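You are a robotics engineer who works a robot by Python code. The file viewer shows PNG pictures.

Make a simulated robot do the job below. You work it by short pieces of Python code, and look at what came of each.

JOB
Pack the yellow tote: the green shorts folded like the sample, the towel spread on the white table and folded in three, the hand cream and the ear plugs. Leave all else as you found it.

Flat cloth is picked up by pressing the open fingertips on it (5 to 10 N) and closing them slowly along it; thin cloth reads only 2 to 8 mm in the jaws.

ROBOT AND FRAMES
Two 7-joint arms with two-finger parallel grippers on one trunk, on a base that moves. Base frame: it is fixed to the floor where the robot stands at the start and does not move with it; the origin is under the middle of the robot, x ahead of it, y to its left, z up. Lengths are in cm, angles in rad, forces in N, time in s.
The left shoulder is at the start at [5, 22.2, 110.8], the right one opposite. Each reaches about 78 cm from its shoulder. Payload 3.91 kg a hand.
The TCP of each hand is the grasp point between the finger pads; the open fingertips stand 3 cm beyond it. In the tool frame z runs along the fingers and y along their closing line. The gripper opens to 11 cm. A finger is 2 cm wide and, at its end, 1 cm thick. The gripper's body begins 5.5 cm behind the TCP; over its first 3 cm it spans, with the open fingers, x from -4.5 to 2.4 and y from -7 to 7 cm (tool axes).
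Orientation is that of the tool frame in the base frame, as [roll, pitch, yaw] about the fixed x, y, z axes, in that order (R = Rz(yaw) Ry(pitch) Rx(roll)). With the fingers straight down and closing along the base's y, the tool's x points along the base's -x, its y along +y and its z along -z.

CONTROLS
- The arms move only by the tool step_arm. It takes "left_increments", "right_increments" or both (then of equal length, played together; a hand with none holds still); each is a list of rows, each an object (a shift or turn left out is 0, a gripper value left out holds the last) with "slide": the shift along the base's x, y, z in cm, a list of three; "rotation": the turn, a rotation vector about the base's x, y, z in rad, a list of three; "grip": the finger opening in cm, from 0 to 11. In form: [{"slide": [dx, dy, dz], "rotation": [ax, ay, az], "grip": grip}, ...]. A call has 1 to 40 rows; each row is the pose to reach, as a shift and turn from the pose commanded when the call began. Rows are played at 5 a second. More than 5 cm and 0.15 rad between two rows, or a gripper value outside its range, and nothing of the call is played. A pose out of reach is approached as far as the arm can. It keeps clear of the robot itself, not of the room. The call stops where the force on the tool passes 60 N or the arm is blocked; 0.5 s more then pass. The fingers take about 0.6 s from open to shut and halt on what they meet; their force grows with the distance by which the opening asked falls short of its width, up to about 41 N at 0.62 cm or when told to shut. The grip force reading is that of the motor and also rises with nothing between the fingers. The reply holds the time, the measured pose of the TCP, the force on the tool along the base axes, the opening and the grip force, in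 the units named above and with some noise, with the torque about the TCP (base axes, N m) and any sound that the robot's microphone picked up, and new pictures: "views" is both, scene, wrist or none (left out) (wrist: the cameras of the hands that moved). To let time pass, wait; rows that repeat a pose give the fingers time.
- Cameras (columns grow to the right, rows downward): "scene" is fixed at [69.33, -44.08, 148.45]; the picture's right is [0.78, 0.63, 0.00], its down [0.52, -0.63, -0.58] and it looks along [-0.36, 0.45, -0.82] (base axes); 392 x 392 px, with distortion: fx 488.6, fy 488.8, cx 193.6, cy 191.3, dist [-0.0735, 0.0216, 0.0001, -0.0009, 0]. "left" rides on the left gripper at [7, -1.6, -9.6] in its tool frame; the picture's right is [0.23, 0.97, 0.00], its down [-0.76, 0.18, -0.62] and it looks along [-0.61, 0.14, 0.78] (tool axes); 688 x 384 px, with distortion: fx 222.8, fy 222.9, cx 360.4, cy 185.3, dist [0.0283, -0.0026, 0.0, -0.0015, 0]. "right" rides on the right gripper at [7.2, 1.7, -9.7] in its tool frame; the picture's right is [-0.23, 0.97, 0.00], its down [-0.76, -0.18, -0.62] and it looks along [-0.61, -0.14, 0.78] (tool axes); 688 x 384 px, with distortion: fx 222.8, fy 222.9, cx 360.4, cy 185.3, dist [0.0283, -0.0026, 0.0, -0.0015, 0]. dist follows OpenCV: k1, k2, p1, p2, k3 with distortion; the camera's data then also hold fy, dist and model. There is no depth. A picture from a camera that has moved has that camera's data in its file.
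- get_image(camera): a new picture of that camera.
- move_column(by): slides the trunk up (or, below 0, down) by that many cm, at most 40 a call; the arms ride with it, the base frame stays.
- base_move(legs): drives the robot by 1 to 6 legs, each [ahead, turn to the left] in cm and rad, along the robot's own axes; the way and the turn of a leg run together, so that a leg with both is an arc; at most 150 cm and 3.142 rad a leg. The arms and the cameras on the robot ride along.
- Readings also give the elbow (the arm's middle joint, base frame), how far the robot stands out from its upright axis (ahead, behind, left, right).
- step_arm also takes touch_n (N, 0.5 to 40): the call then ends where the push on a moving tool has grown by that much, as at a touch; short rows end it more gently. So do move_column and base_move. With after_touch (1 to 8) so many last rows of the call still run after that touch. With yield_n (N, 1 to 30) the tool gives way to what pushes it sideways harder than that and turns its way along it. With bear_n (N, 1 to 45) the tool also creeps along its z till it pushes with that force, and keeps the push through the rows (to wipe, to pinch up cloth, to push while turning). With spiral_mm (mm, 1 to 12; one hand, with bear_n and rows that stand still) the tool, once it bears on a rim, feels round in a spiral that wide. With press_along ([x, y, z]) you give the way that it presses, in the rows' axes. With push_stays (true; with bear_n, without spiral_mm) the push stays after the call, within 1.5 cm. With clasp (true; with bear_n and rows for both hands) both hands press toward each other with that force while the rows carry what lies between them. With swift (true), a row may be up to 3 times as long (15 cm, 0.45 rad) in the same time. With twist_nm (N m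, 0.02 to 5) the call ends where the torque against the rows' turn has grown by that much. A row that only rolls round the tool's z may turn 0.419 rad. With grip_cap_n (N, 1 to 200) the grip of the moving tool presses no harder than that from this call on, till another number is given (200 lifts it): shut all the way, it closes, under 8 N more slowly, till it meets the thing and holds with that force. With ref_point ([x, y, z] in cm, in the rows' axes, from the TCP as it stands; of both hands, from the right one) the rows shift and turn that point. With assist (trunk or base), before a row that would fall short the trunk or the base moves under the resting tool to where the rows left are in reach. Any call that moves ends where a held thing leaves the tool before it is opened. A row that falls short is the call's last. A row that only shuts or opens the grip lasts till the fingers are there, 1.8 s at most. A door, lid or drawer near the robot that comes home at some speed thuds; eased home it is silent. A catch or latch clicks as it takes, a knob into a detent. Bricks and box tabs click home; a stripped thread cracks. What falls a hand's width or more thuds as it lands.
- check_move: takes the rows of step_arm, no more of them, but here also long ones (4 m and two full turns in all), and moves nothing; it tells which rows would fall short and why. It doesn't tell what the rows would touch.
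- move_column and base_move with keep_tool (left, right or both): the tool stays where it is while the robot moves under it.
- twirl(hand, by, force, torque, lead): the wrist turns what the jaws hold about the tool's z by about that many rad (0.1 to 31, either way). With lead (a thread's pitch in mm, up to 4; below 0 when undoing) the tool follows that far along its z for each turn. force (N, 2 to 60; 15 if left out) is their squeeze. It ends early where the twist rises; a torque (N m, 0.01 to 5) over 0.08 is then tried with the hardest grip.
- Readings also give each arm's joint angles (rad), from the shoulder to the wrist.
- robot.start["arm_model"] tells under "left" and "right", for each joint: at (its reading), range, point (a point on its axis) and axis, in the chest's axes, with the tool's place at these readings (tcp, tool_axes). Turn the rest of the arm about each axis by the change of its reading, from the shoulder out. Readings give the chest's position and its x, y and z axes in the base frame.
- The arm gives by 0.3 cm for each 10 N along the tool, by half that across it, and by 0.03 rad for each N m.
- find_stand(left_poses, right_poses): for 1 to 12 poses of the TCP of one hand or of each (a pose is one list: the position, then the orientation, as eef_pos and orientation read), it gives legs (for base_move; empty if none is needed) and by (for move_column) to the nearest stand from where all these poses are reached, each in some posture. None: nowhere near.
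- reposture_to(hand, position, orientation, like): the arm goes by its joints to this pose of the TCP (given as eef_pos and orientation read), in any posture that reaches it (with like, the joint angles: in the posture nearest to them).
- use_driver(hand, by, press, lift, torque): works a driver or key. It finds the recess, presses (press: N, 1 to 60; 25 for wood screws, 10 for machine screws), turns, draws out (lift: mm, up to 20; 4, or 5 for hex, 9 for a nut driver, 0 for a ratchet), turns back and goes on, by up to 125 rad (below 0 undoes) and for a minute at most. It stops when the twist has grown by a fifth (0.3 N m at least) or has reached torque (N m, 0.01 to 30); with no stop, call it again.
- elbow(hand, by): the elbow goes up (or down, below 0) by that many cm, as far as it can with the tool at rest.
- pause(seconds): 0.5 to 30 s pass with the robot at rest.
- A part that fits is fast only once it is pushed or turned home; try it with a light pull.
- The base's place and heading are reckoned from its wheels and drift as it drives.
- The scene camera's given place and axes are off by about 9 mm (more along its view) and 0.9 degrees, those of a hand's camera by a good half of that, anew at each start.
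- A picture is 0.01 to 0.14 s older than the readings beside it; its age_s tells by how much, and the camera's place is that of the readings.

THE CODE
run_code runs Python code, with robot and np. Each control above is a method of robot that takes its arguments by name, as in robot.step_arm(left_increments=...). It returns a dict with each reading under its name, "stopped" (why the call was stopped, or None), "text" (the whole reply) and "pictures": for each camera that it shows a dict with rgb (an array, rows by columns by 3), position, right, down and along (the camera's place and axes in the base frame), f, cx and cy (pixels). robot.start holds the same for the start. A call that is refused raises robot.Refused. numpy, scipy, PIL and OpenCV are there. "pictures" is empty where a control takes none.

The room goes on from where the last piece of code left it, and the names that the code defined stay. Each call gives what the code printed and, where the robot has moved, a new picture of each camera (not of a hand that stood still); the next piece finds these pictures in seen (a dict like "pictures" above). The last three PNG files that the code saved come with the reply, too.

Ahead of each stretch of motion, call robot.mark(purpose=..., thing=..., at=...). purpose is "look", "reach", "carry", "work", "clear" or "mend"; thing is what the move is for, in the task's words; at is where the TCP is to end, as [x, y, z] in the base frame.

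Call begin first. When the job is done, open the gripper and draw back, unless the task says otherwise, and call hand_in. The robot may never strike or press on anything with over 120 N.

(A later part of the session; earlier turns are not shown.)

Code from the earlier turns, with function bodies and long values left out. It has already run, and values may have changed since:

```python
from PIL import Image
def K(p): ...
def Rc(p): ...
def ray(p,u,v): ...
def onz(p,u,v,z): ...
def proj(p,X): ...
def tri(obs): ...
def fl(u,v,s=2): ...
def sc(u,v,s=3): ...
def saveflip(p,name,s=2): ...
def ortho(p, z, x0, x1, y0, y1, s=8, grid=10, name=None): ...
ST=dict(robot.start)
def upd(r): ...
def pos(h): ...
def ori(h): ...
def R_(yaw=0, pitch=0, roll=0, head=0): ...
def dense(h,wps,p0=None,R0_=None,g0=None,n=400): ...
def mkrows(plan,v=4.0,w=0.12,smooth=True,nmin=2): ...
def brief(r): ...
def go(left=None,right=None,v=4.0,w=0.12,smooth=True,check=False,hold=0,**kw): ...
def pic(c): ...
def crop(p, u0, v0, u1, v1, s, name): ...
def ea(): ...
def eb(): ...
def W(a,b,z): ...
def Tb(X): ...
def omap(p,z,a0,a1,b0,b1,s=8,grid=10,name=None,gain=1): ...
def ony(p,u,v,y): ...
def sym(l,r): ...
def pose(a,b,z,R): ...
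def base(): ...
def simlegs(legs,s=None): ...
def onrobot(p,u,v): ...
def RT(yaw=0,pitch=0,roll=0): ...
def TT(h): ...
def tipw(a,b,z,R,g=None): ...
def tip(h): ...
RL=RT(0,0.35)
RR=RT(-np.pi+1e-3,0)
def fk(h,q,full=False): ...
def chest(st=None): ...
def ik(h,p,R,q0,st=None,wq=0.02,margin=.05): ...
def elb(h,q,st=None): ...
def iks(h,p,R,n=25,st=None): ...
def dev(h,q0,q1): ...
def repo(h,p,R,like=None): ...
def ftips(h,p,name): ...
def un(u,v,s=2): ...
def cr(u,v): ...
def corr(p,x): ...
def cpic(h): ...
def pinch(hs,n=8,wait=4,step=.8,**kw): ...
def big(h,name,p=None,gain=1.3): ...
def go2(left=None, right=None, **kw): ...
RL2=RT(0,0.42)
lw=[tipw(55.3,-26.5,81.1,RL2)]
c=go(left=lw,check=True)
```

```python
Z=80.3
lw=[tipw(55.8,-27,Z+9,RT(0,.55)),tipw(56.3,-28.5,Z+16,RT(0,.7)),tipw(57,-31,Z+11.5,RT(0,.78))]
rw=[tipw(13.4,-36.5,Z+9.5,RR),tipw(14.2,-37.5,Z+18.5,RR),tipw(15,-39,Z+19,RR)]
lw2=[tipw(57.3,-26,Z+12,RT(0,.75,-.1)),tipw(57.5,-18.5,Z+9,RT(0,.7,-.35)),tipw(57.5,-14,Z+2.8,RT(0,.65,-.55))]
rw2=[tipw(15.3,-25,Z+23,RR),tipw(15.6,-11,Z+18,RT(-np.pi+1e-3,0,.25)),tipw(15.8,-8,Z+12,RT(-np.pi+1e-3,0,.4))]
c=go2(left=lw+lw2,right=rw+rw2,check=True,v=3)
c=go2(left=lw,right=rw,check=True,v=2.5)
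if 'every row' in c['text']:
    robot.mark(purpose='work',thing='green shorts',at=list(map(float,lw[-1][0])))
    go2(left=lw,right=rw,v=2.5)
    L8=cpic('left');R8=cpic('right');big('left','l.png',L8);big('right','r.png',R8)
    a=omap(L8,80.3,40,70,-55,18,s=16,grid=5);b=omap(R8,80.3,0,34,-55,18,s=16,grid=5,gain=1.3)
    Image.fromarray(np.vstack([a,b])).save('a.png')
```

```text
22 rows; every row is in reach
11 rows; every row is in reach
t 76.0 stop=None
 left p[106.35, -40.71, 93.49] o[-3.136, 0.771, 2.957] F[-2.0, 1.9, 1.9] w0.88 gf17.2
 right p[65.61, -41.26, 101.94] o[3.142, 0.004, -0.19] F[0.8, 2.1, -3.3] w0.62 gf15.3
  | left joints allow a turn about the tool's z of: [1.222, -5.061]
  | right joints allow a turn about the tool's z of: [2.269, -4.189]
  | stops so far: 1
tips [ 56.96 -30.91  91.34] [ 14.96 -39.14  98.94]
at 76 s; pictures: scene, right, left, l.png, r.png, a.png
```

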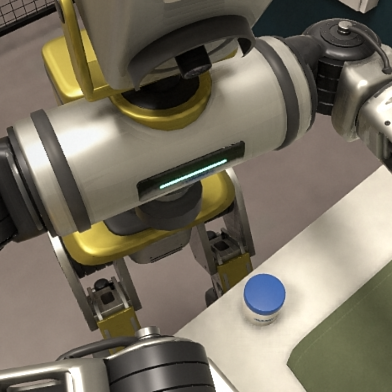

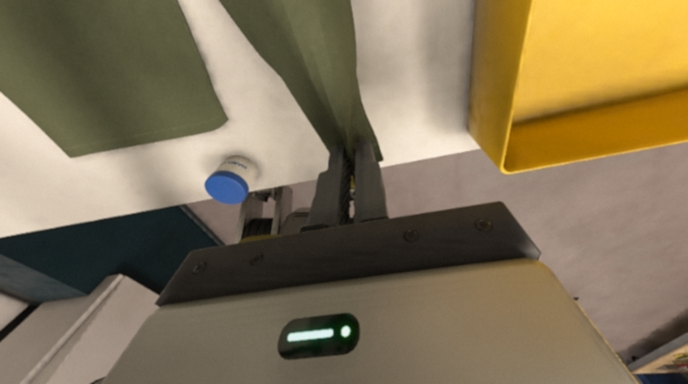

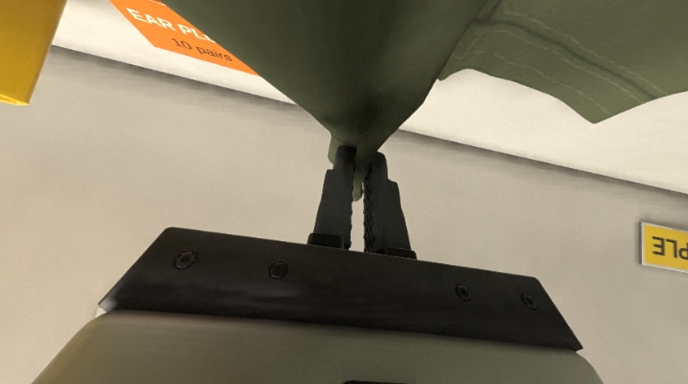

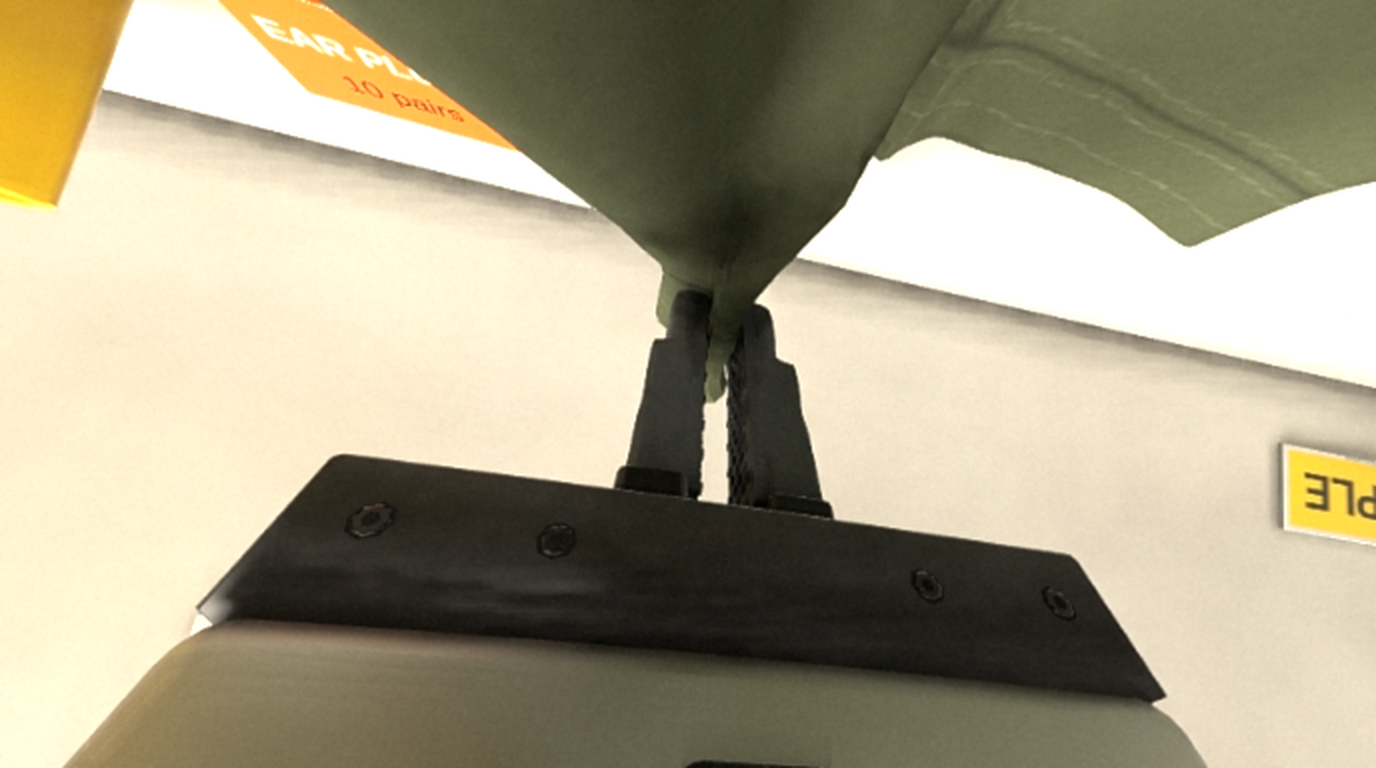

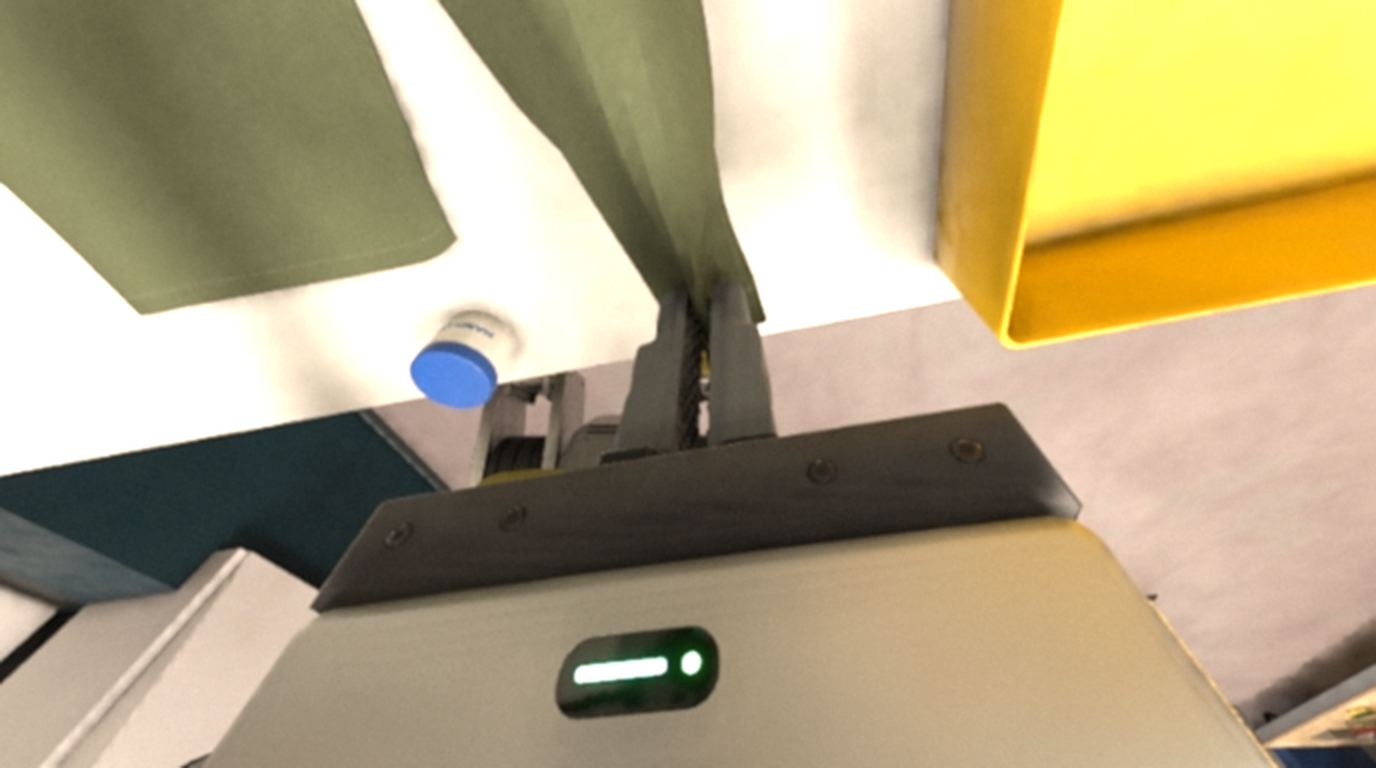

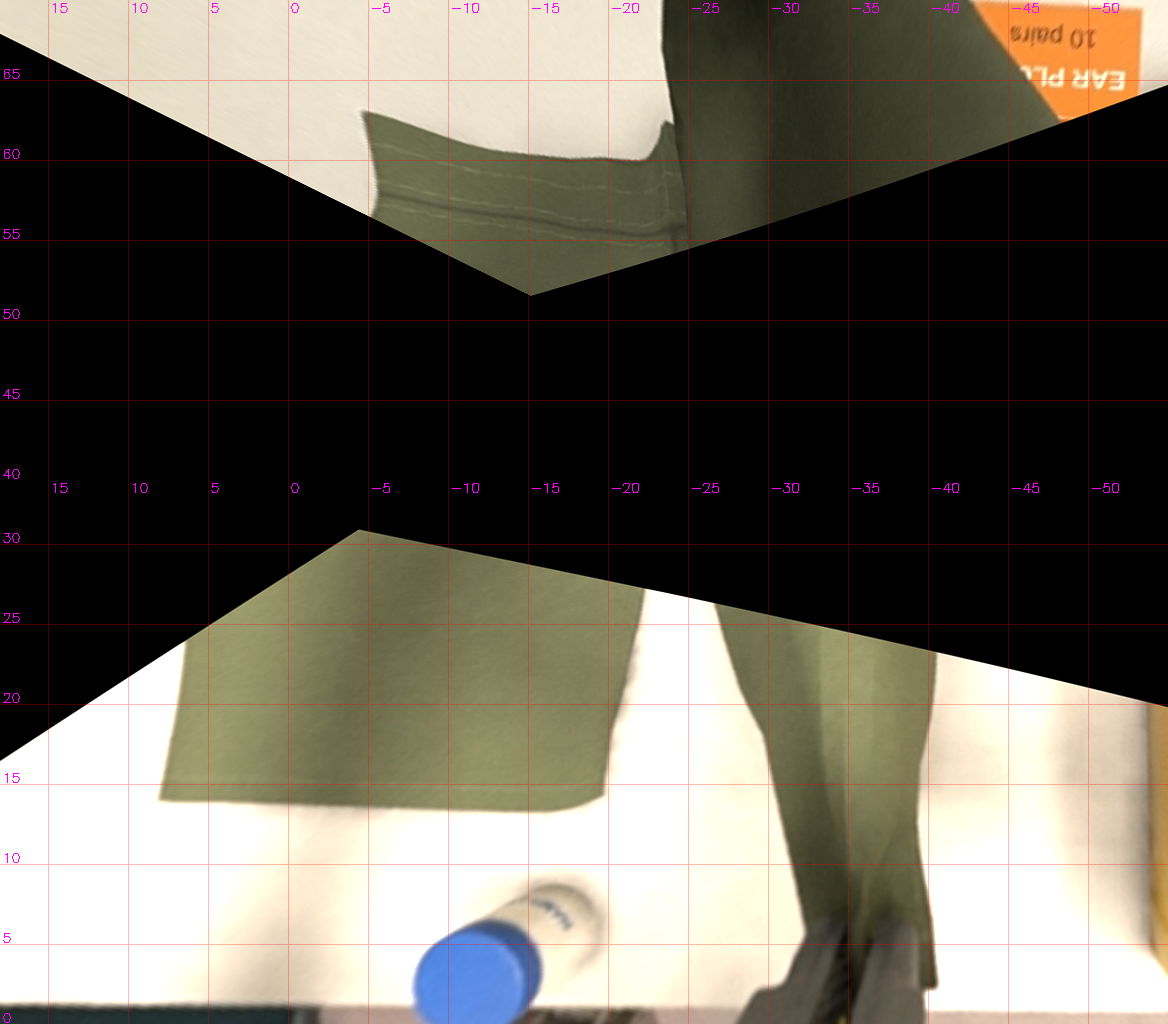

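```python
lw2=[tipw(57.3,-25,Z+12,RT(0,.75,-.1)),tipw(57.6,-17.5,Z+9,RT(0,.7,-.35)),tipw(57.7,-13,Z+3.0,RT(0,.65,-.55))]
rw2=[tipw(15.6,-24,Z+23,RR),tipw(16,-11,Z+18,RT(-np.pi+1e-3,0,.2)),tipw(16,-7.5,Z+13,RT(-np.pi+1e-3,0,.35))]
c=go2(left=lw2,right=rw2,check=True,v=3)
if 'every row' in c['text']:
    robot.mark(purpose='work',thing='green shorts',at=list(map(float,lw2[-1][0])))
    go2(left=lw2,right=rw2,v=3)
    L8=cpic('left');R8=cpic('right');big('left','l.png',L8);big('right','r.png',R8)
    a=omap(L8,80.3,40,70,-55,18,s=16,grid=5);b=omap(R8,80.3,0,34,-55,18,s=16,grid=5,gain=1.3)
    Image.fromarray(np.vstack([a,b])).save('a.png');print(ST['left_joint angles'],ST['right_joint angles'])
```

```text
14 rows; every row is in reach
t 80.2 stop=None
 left p[111.05, -22.08, 85.35] o[-2.487, 0.548, -2.948] F[-2.7, 0.6, 0.9] w0.85 gf15.4
 right p[72.33, -11.4, 96.14] o[-2.794, 0.0, -0.185] F[0.1, -0.8, -1.6] w0.61 gf14.0
  | left joints allow a turn about the tool's z of: [1.396, -5.76]
  | right joints allow a turn about the tool's z of: [1.92, -4.538]
  | stops so far: 1
tips [ 57.8  -12.95  83.32] [15.93 -7.52 93.32]
[1.44, 0.756, -1.792, 1.286, -1.894, 0.447, -1.944] [2.1, -0.18, -1.848, 1.759, -1.061, 0.801, 1.508]
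at 80 s; pictures: scene, right, left, l.png, r.png, a.png
```

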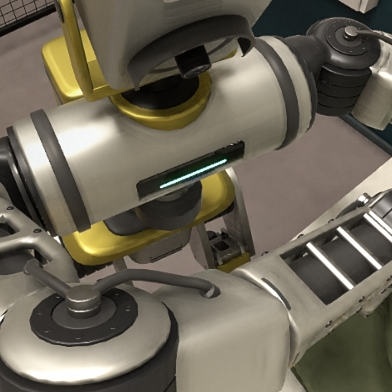

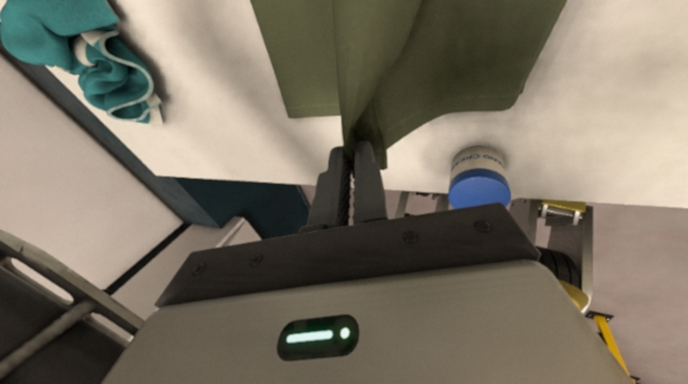

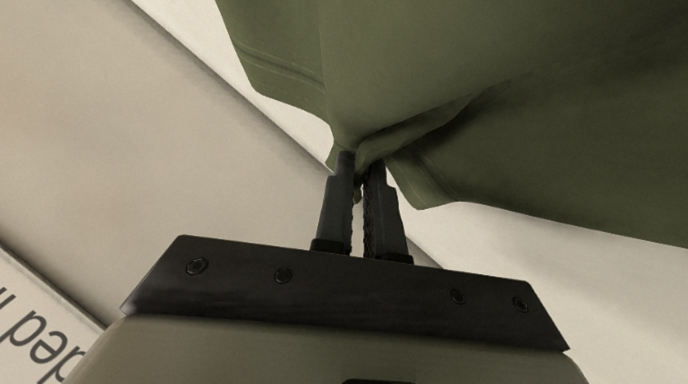

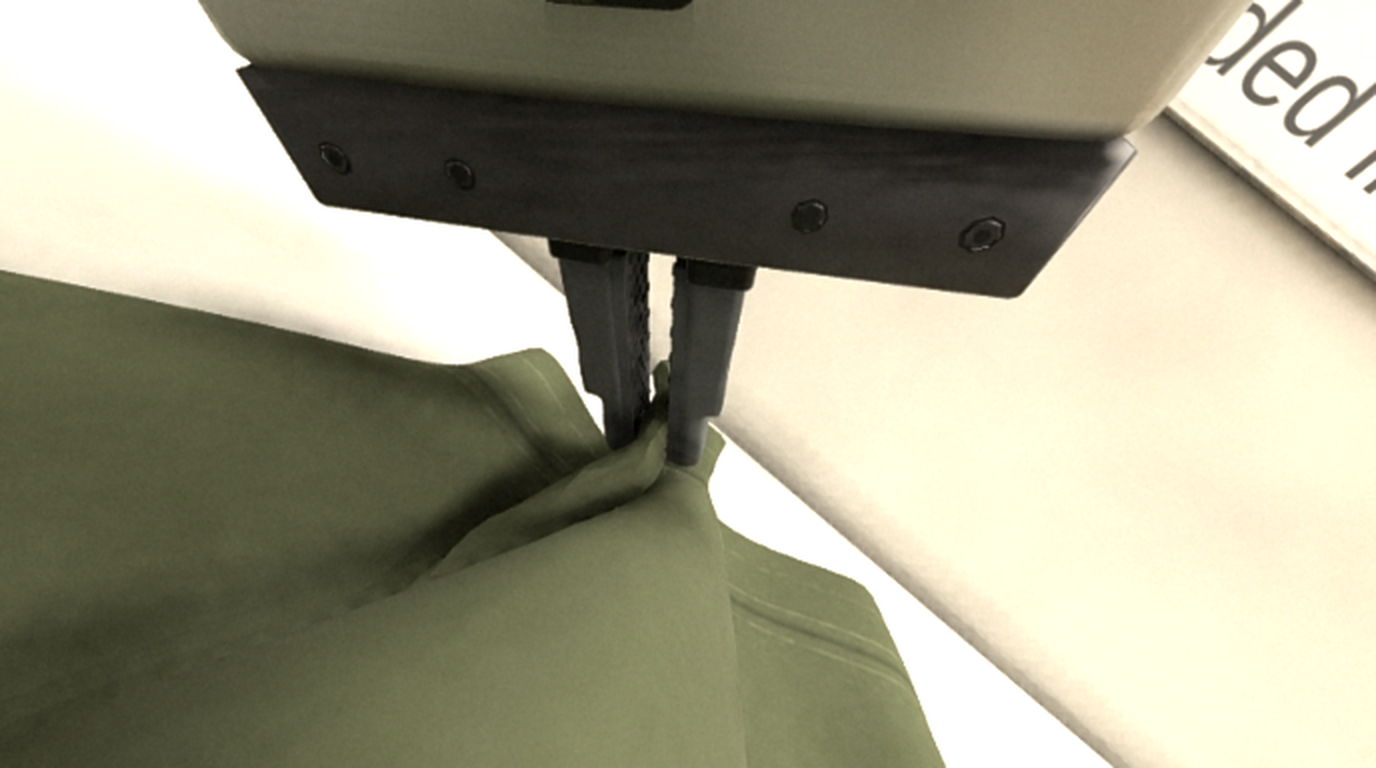

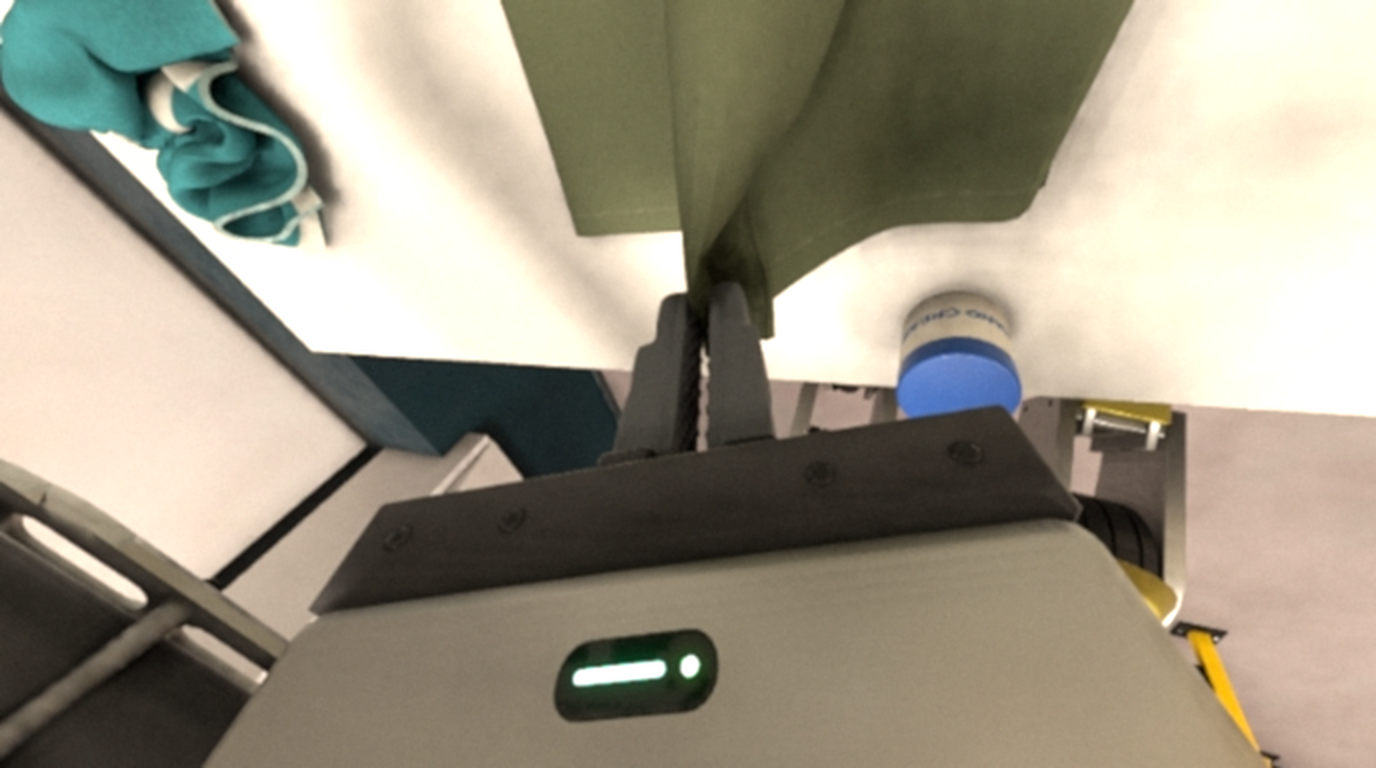

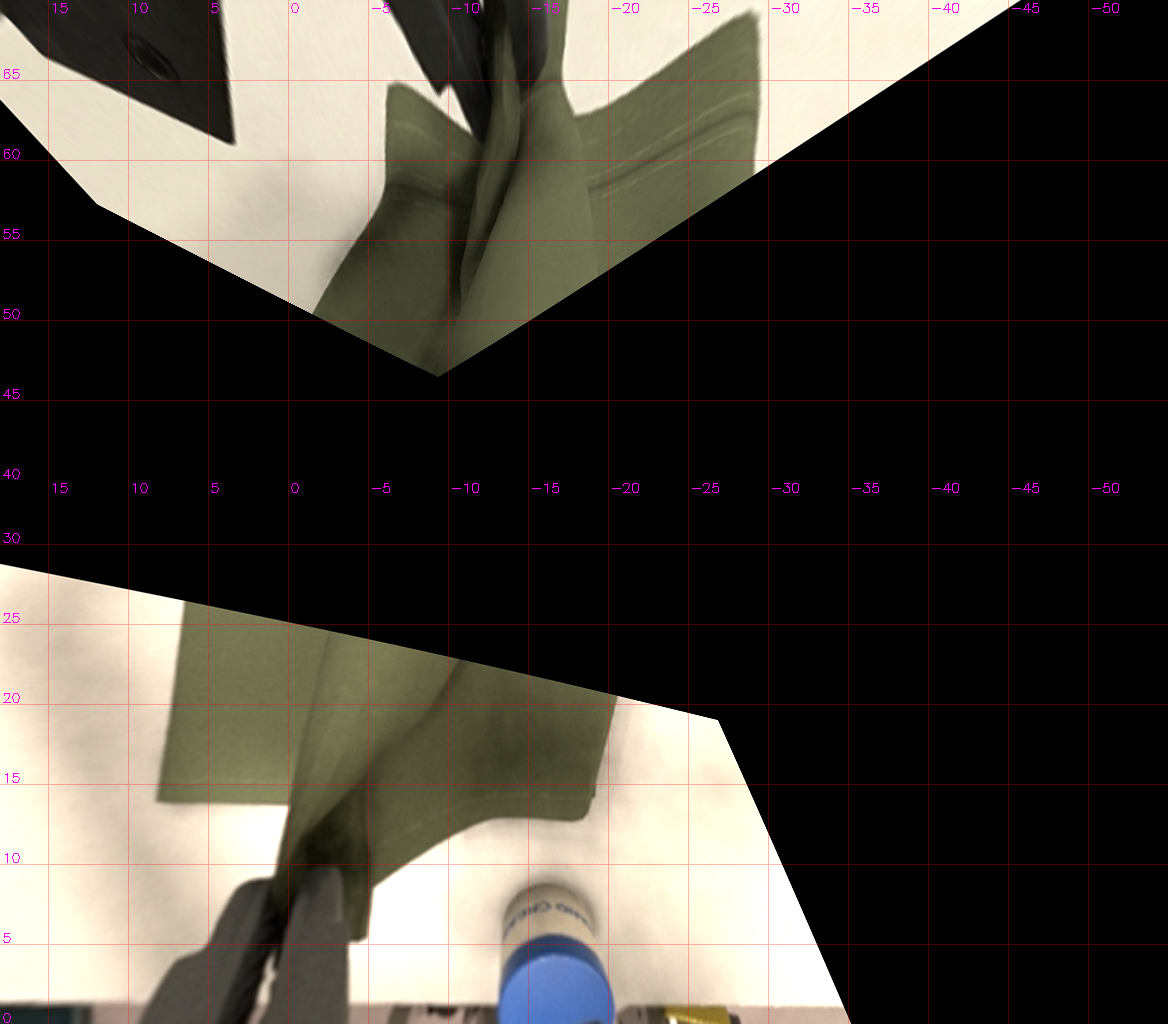

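```python
def release(plan,g,v=3.0,pre=1,**kw):
    rows=mkrows(plan,v)
    for k in rows: rows[k]=[{'slide':[0,0,0],'grip':float(g)} for _ in range(pre)]+[dict(r,grip=max(float(g),r.get('grip',g))) for r in rows[k]]
    r=upd(robot.step_arm(**rows,**kw));brief(r);return r
lw=[tipw(56.5,-9,Z+8,RT(0,.6,-.5),5),tipw(50,0,Z+22,RT(0,.15,-.3),6)]
c=go(left=lw,check=True)
if 'every row' in c['text']:
    robot.mark(purpose='clear',thing='green shorts',at=list(map(float,lw[-1][0])))
    release({'left':lw},3.5)
    L9=cpic('left');R9=cpic('right');big('left','l.png',L9);big('right','r.png',R9)
    omap(L9,80.8,30,70,-40,18,s=18,grid=5,name='a.png',gain=1.3)
```

```text
8 rows; every row is in reach
t 83.9 stop=None
 left p[107.07, -8.55, 105.14] o[-2.836, 0.138, 2.997] F[-2.5, 0.0, -1.3] w6.03 gf0.1
 right p[72.36, -11.39, 96.11] o[-2.796, -0.002, -0.185] F[-0.7, 0.3, -2.4] w0.61 gf14.5
  | left joints allow a turn about the tool's z of: [0.349, -5.76]
  | stops so far: 1
at 84 s; pictures: scene, left, l.png, r.png, a.png
```

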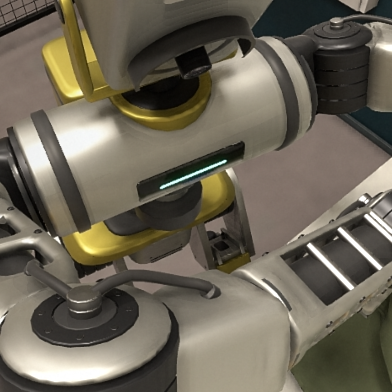

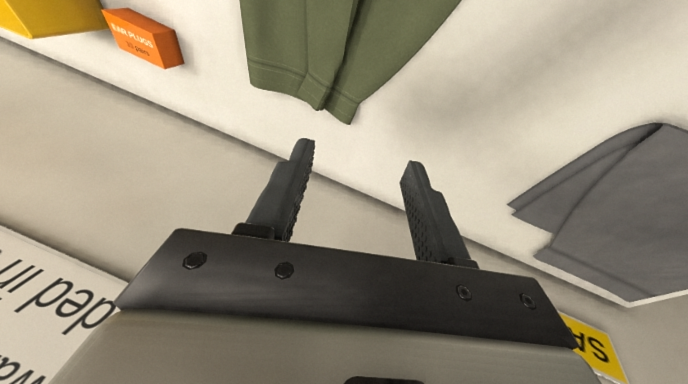

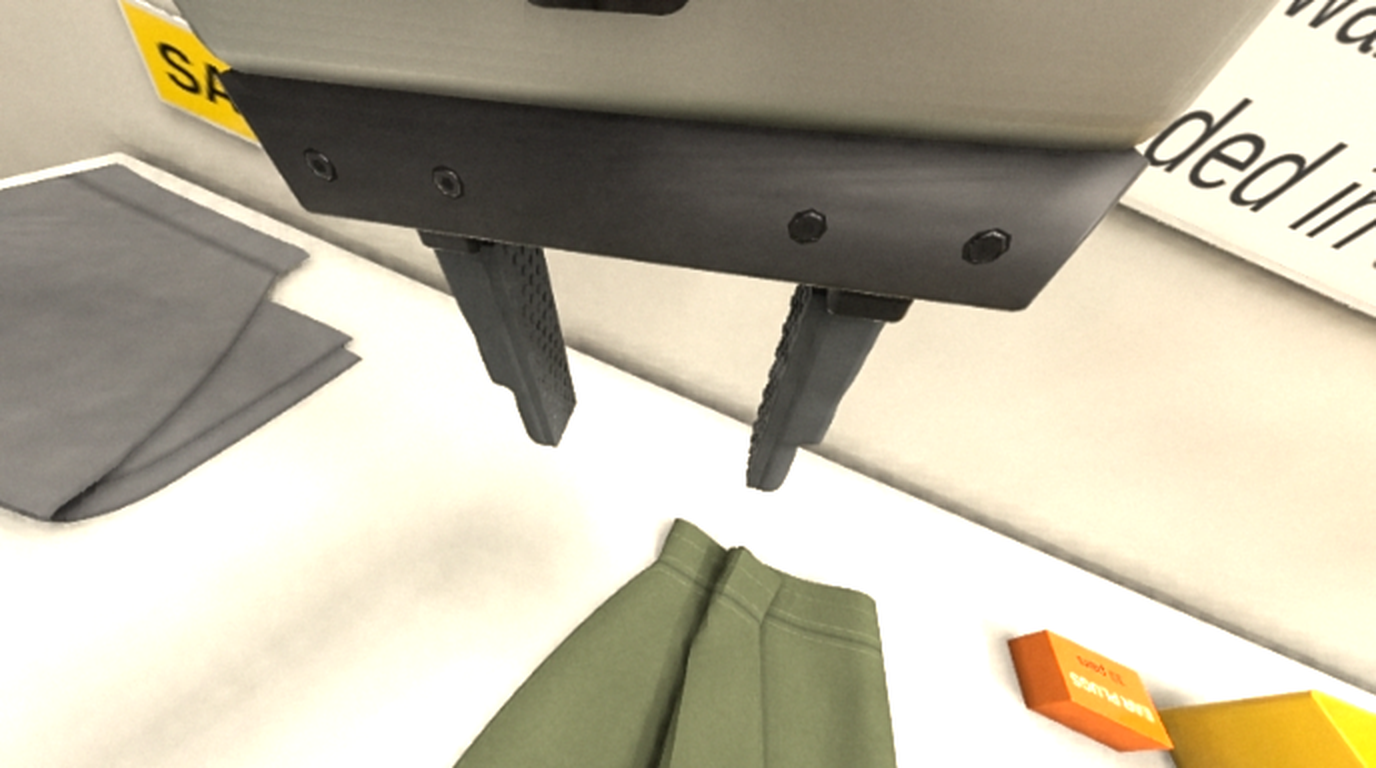

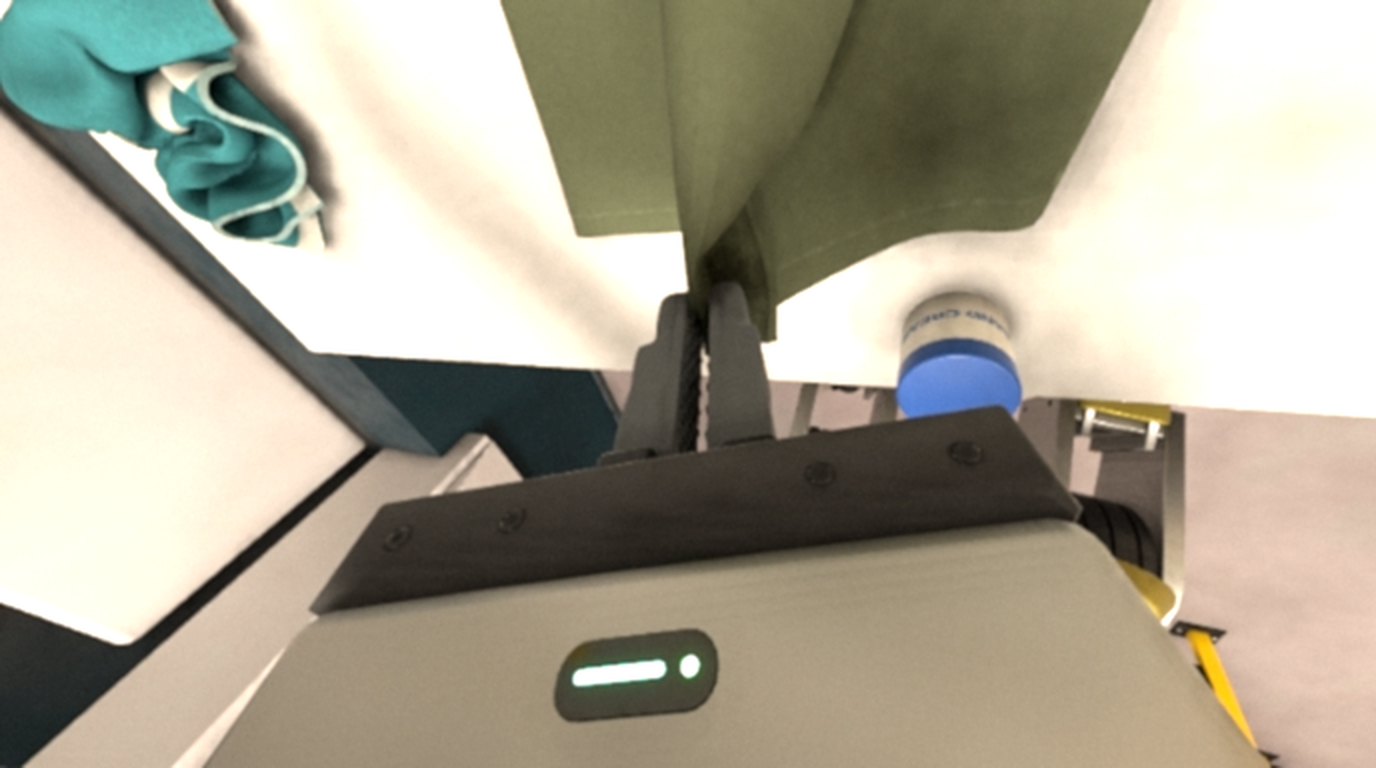

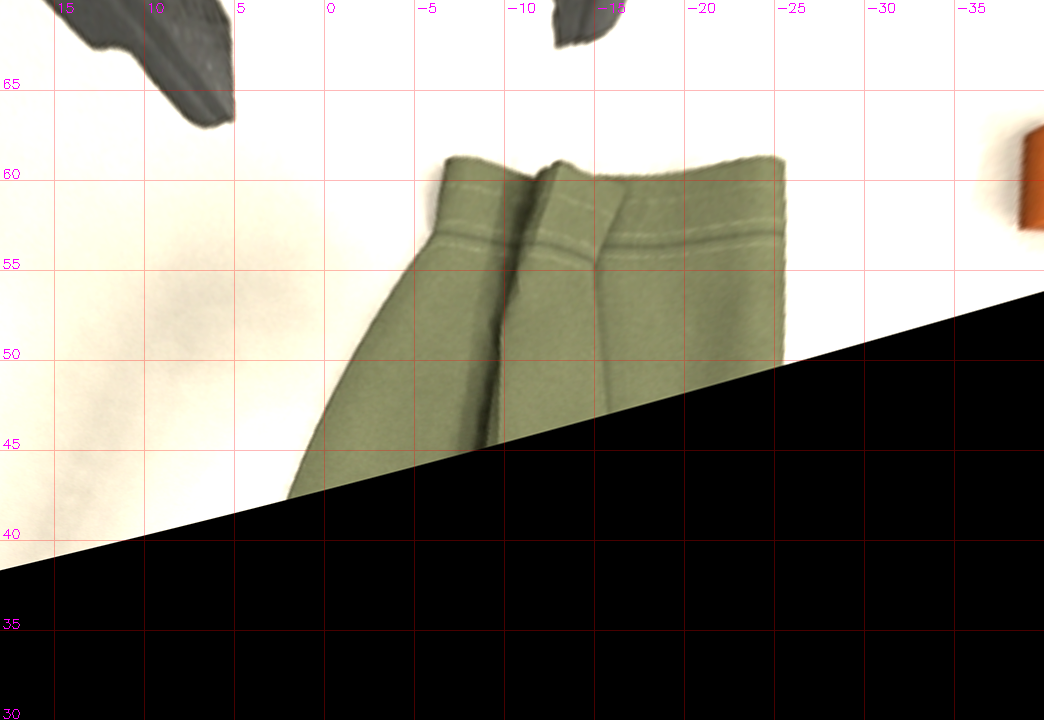

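```python
RRr=lambda r: RT(-np.pi+1e-3,0,r)
rw=[tipw(16.3,-2.5,Z+7,RRr(.35)),tipw(16.5,0.6,Z+2.2,RRr(.35))]
rw2=[tipw(17,-1,Z+9,RRr(.35),5),tipw(26,-16,Z+24,RRr(.15),6)]
c=go(right=rw+rw2,check=True)
if 'every row' in c['text']:
    robot.mark(purpose='work',thing='green shorts',at=list(map(float,rw[-1][0])))
    go2(right=rw,v=2.5)
    robot.mark(purpose='clear',thing='green shorts',at=list(map(float,rw2[-1][0])))
    release({'right':rw2},3.5)
    L9=cpic('left');R9=cpic('right');big('right','r.png',R9,1.1)
    a=omap(L9,81,42,66,-40,18,s=18,grid=5,gain=1.2);b=omap(R9,81,4,42,-40,18,s=18,grid=5,gain=1.2)
    Image.fromarray(np.vstack([a,b])).save('a.png')
```

```text
12 rows; every row is in reach
t 85.7 stop=None
 left p[107.05, -8.55, 105.07] o[-2.836, 0.14, 2.998] F[-0.8, -0.5, 0.6] w6.03 gf0.2
 right p[74.47, -3.53, 85.27] o[-2.793, -0.004, -0.192] F[-0.9, -1.0, -1.3] w0.62 gf14.8
  | right joints allow a turn about the tool's z of: [1.396, -4.538]
  | stops so far: 1
tips [ 4.9930e+01 -7.0000e-02  1.0224e+02] [16.56  0.61 82.45]
t 88.9 stop=None
 left p[107.08, -8.54, 105.12] o[-2.836, 0.14, 2.998] F[0.7, 0.3, 0.3] w6.03 gf0.0
 right p[80.68, -21.12, 107.33] o[-2.993, 0.003, -0.187] F[-1.6, 2.0, -2.8] w6.01 gf0.0
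  | right joints allow a turn about the tool's z of: [2.443, -4.189]
  | stops so far: 1
at 89 s; pictures: scene, right, r.png, a.png
```

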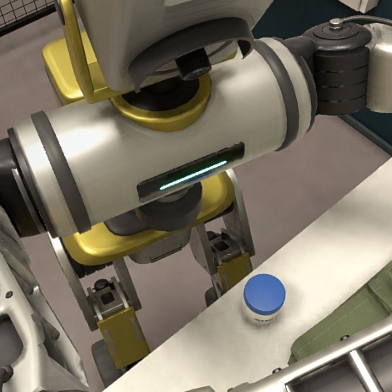

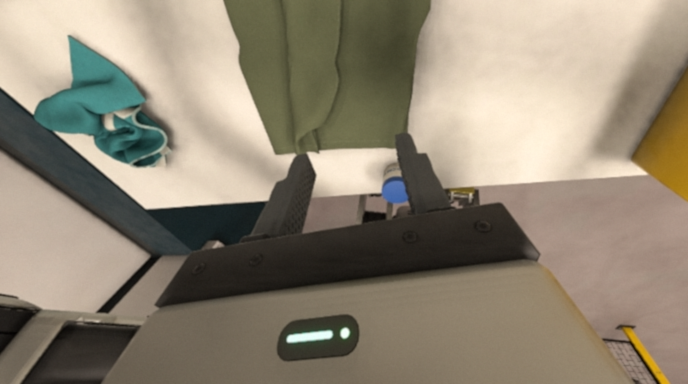

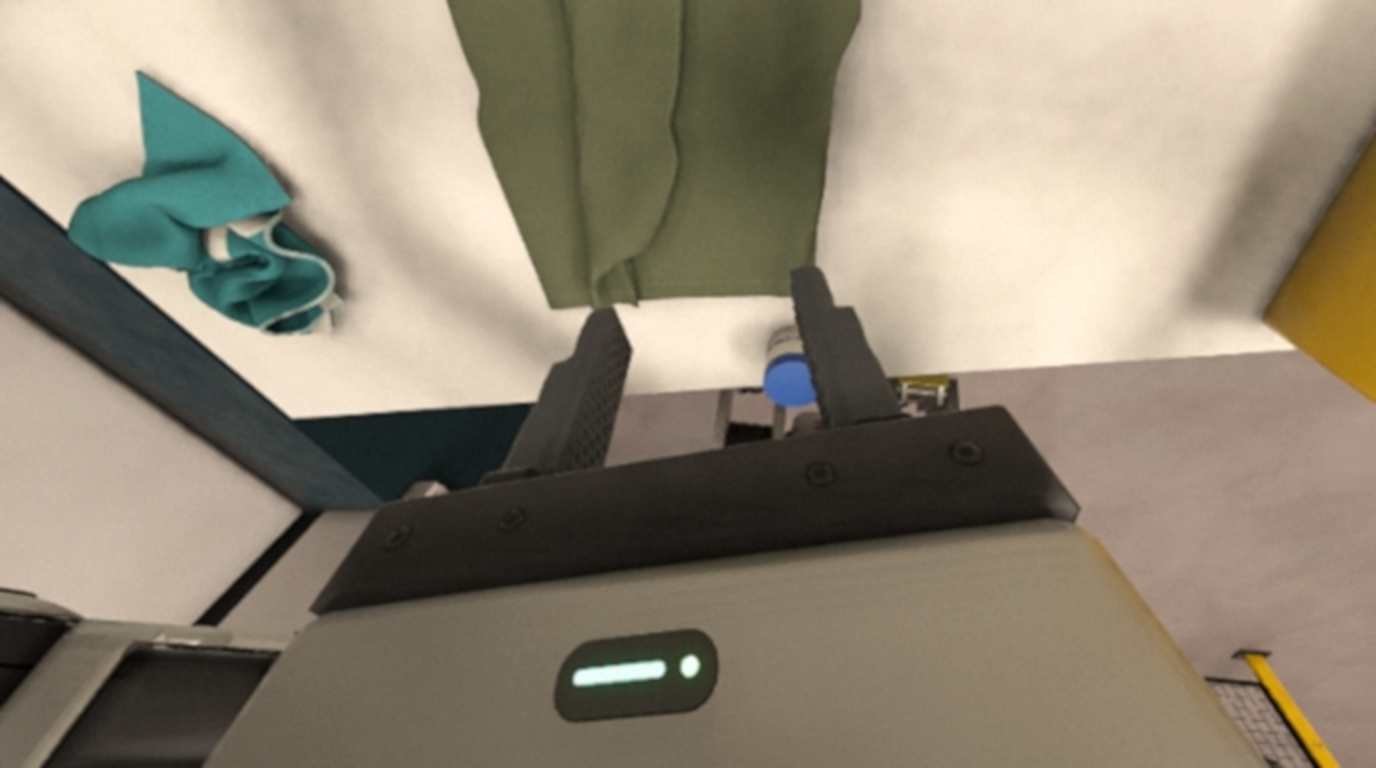

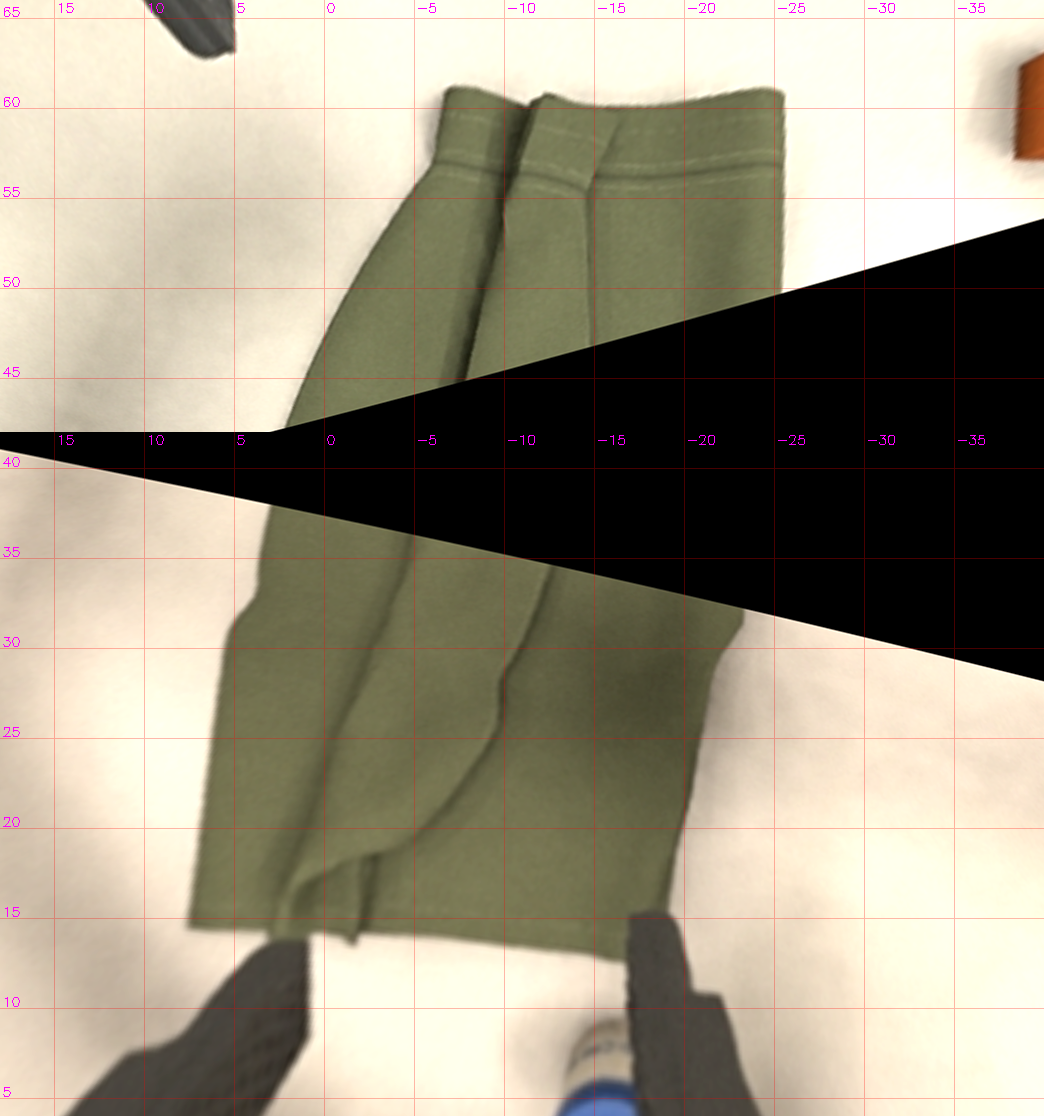

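```python
RS=RT(np.pi/2-0.2,0)   # closing line along the turned edge
lw=[tipw(46,-10,Z+13,RT(.7,.05,-.1),9),tipw(43.5,-17.5,Z+6,RS,11),tipw(43.5,-17.8,82.5,RS,11)]
rw=[tipw(25,-26,Z+26,RRr(.1)),tipw(24,-36,Z+27,RRr(.1)),tipw(24,-38,Z+27,RRr(.1))]
c=go(left=lw,right=rw,check=True)
if 'every row' in c['text']:
    robot.mark(purpose='mend',thing='green shorts',at=list(map(float,lw[-1][0])))
    go(left=lw,right=rw)
    L10=cpic('left');big('left','l.png',L10,1.2)
    omap(L10,81,20,66,-30,12,s=20,grid=2,gain=1.3,name='a.png')
```

```text
14 rows; every row is in reach
t 92.2 stop=None
 left p[97.66, -25.62, 85.45] o[3.138, -0.002, -1.965] F[-0.9, -0.3, 1.3] w10.83 gf0.0
 right p[74.68, -42.09, 110.32] o[-3.033, 0.002, -0.189] F[-0.5, 1.6, -1.5] w6.01 gf0.1
  | left joints allow a turn about the tool's z of: [2.094, -3.84]
  | right joints allow a turn about the tool's z of: [2.094, -4.014]
  | stops so far: 1
at 92 s; pictures: scene, right, left, l.png, a.png
```

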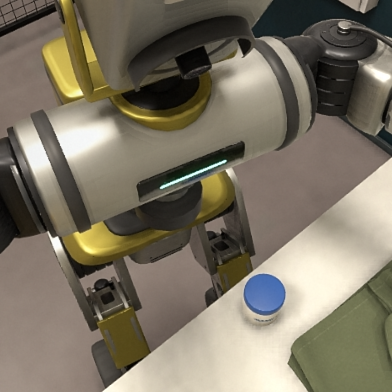

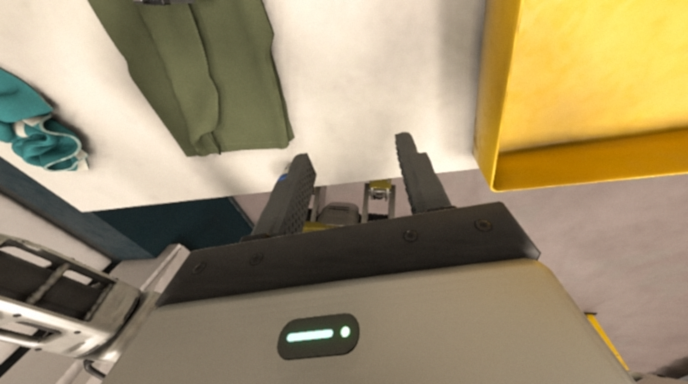

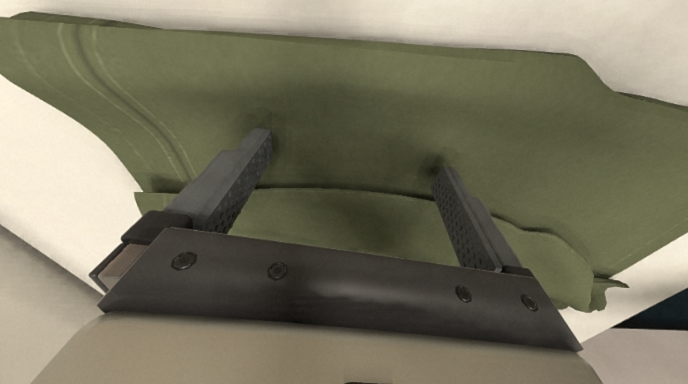

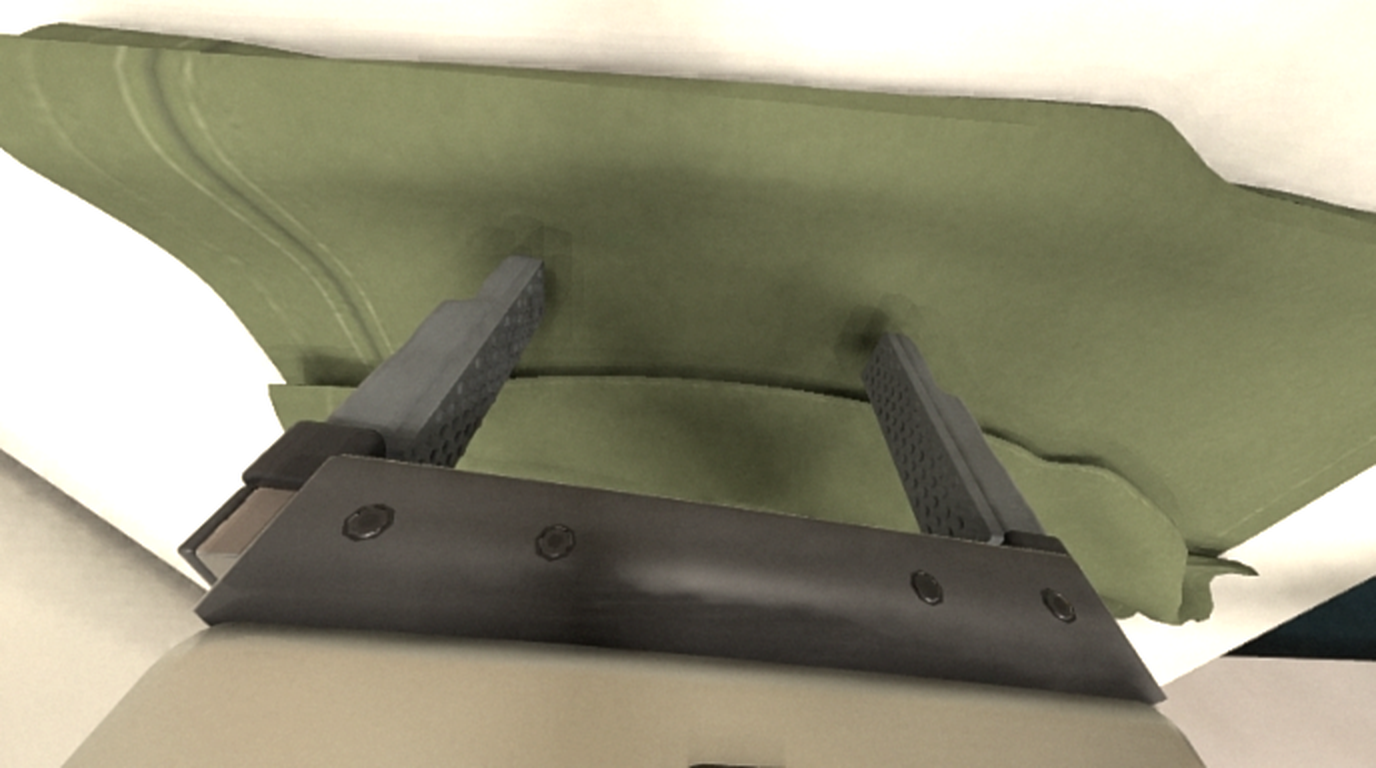

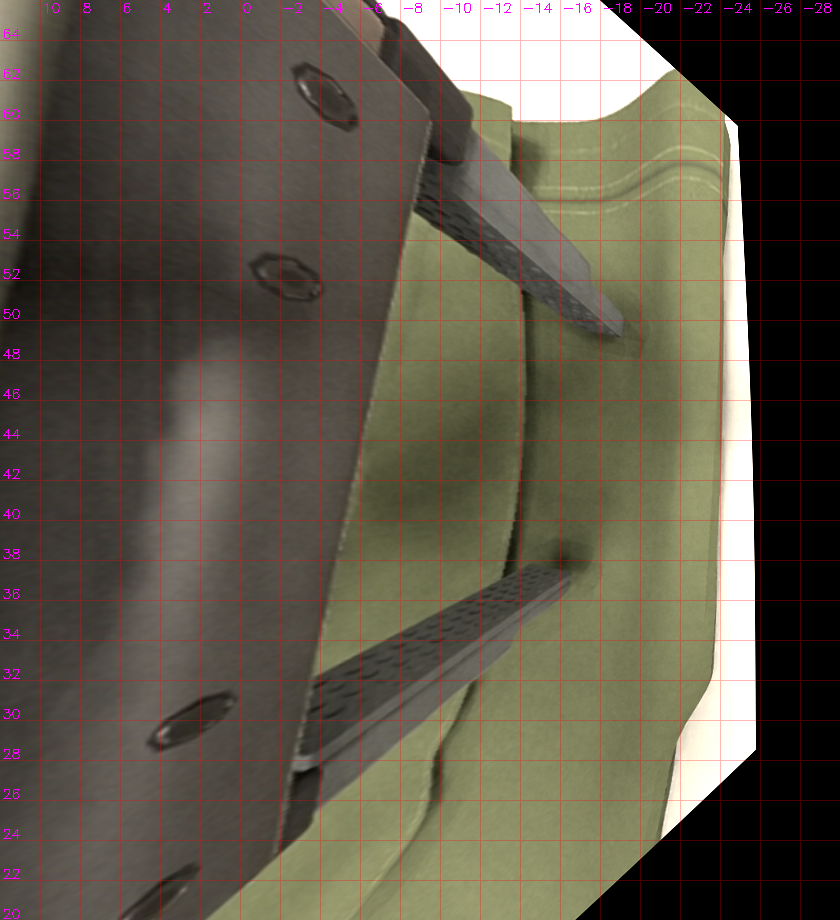

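```python
robot.mark(purpose='work',thing='green shorts',at=list(map(float,W(47,6,84))))
r=go(left=[tipw(43.6,-17,81.0,RS),tipw(43.9,-15,81.0,RS),tipw(47,5.5,80.95,RS)],v=1.6,smooth=False)
L10=cpic('left');R10=cpic('right');big('left','l.png',L10,1.2);big('right','r.png',R10,1.2)
a=omap(L10,81,34,66,-30,14,s=18,grid=5,gain=1.3);b=omap(R10,81,8,38,-30,14,s=18,grid=5,gain=1.3)
Image.fromarray(np.vstack([a,b])).save('a.png')
```

```text
t 96.0 stop=None
 left p[105.54, -3.5, 84.0] o[-3.138, 0.005, -1.957] F[-1.9, -1.5, -1.4] w10.83 gf0.2
 right p[74.67, -42.1, 110.31] o[-3.033, 0.002, -0.189] F[-0.3, -1.0, -2.3] w6.01 gf0.1
  | left joints allow a turn about the tool's z of: [1.745, -4.363]
  | stops so far: 1
at 96 s; pictures: scene, left, l.png, r.png, a.png
```

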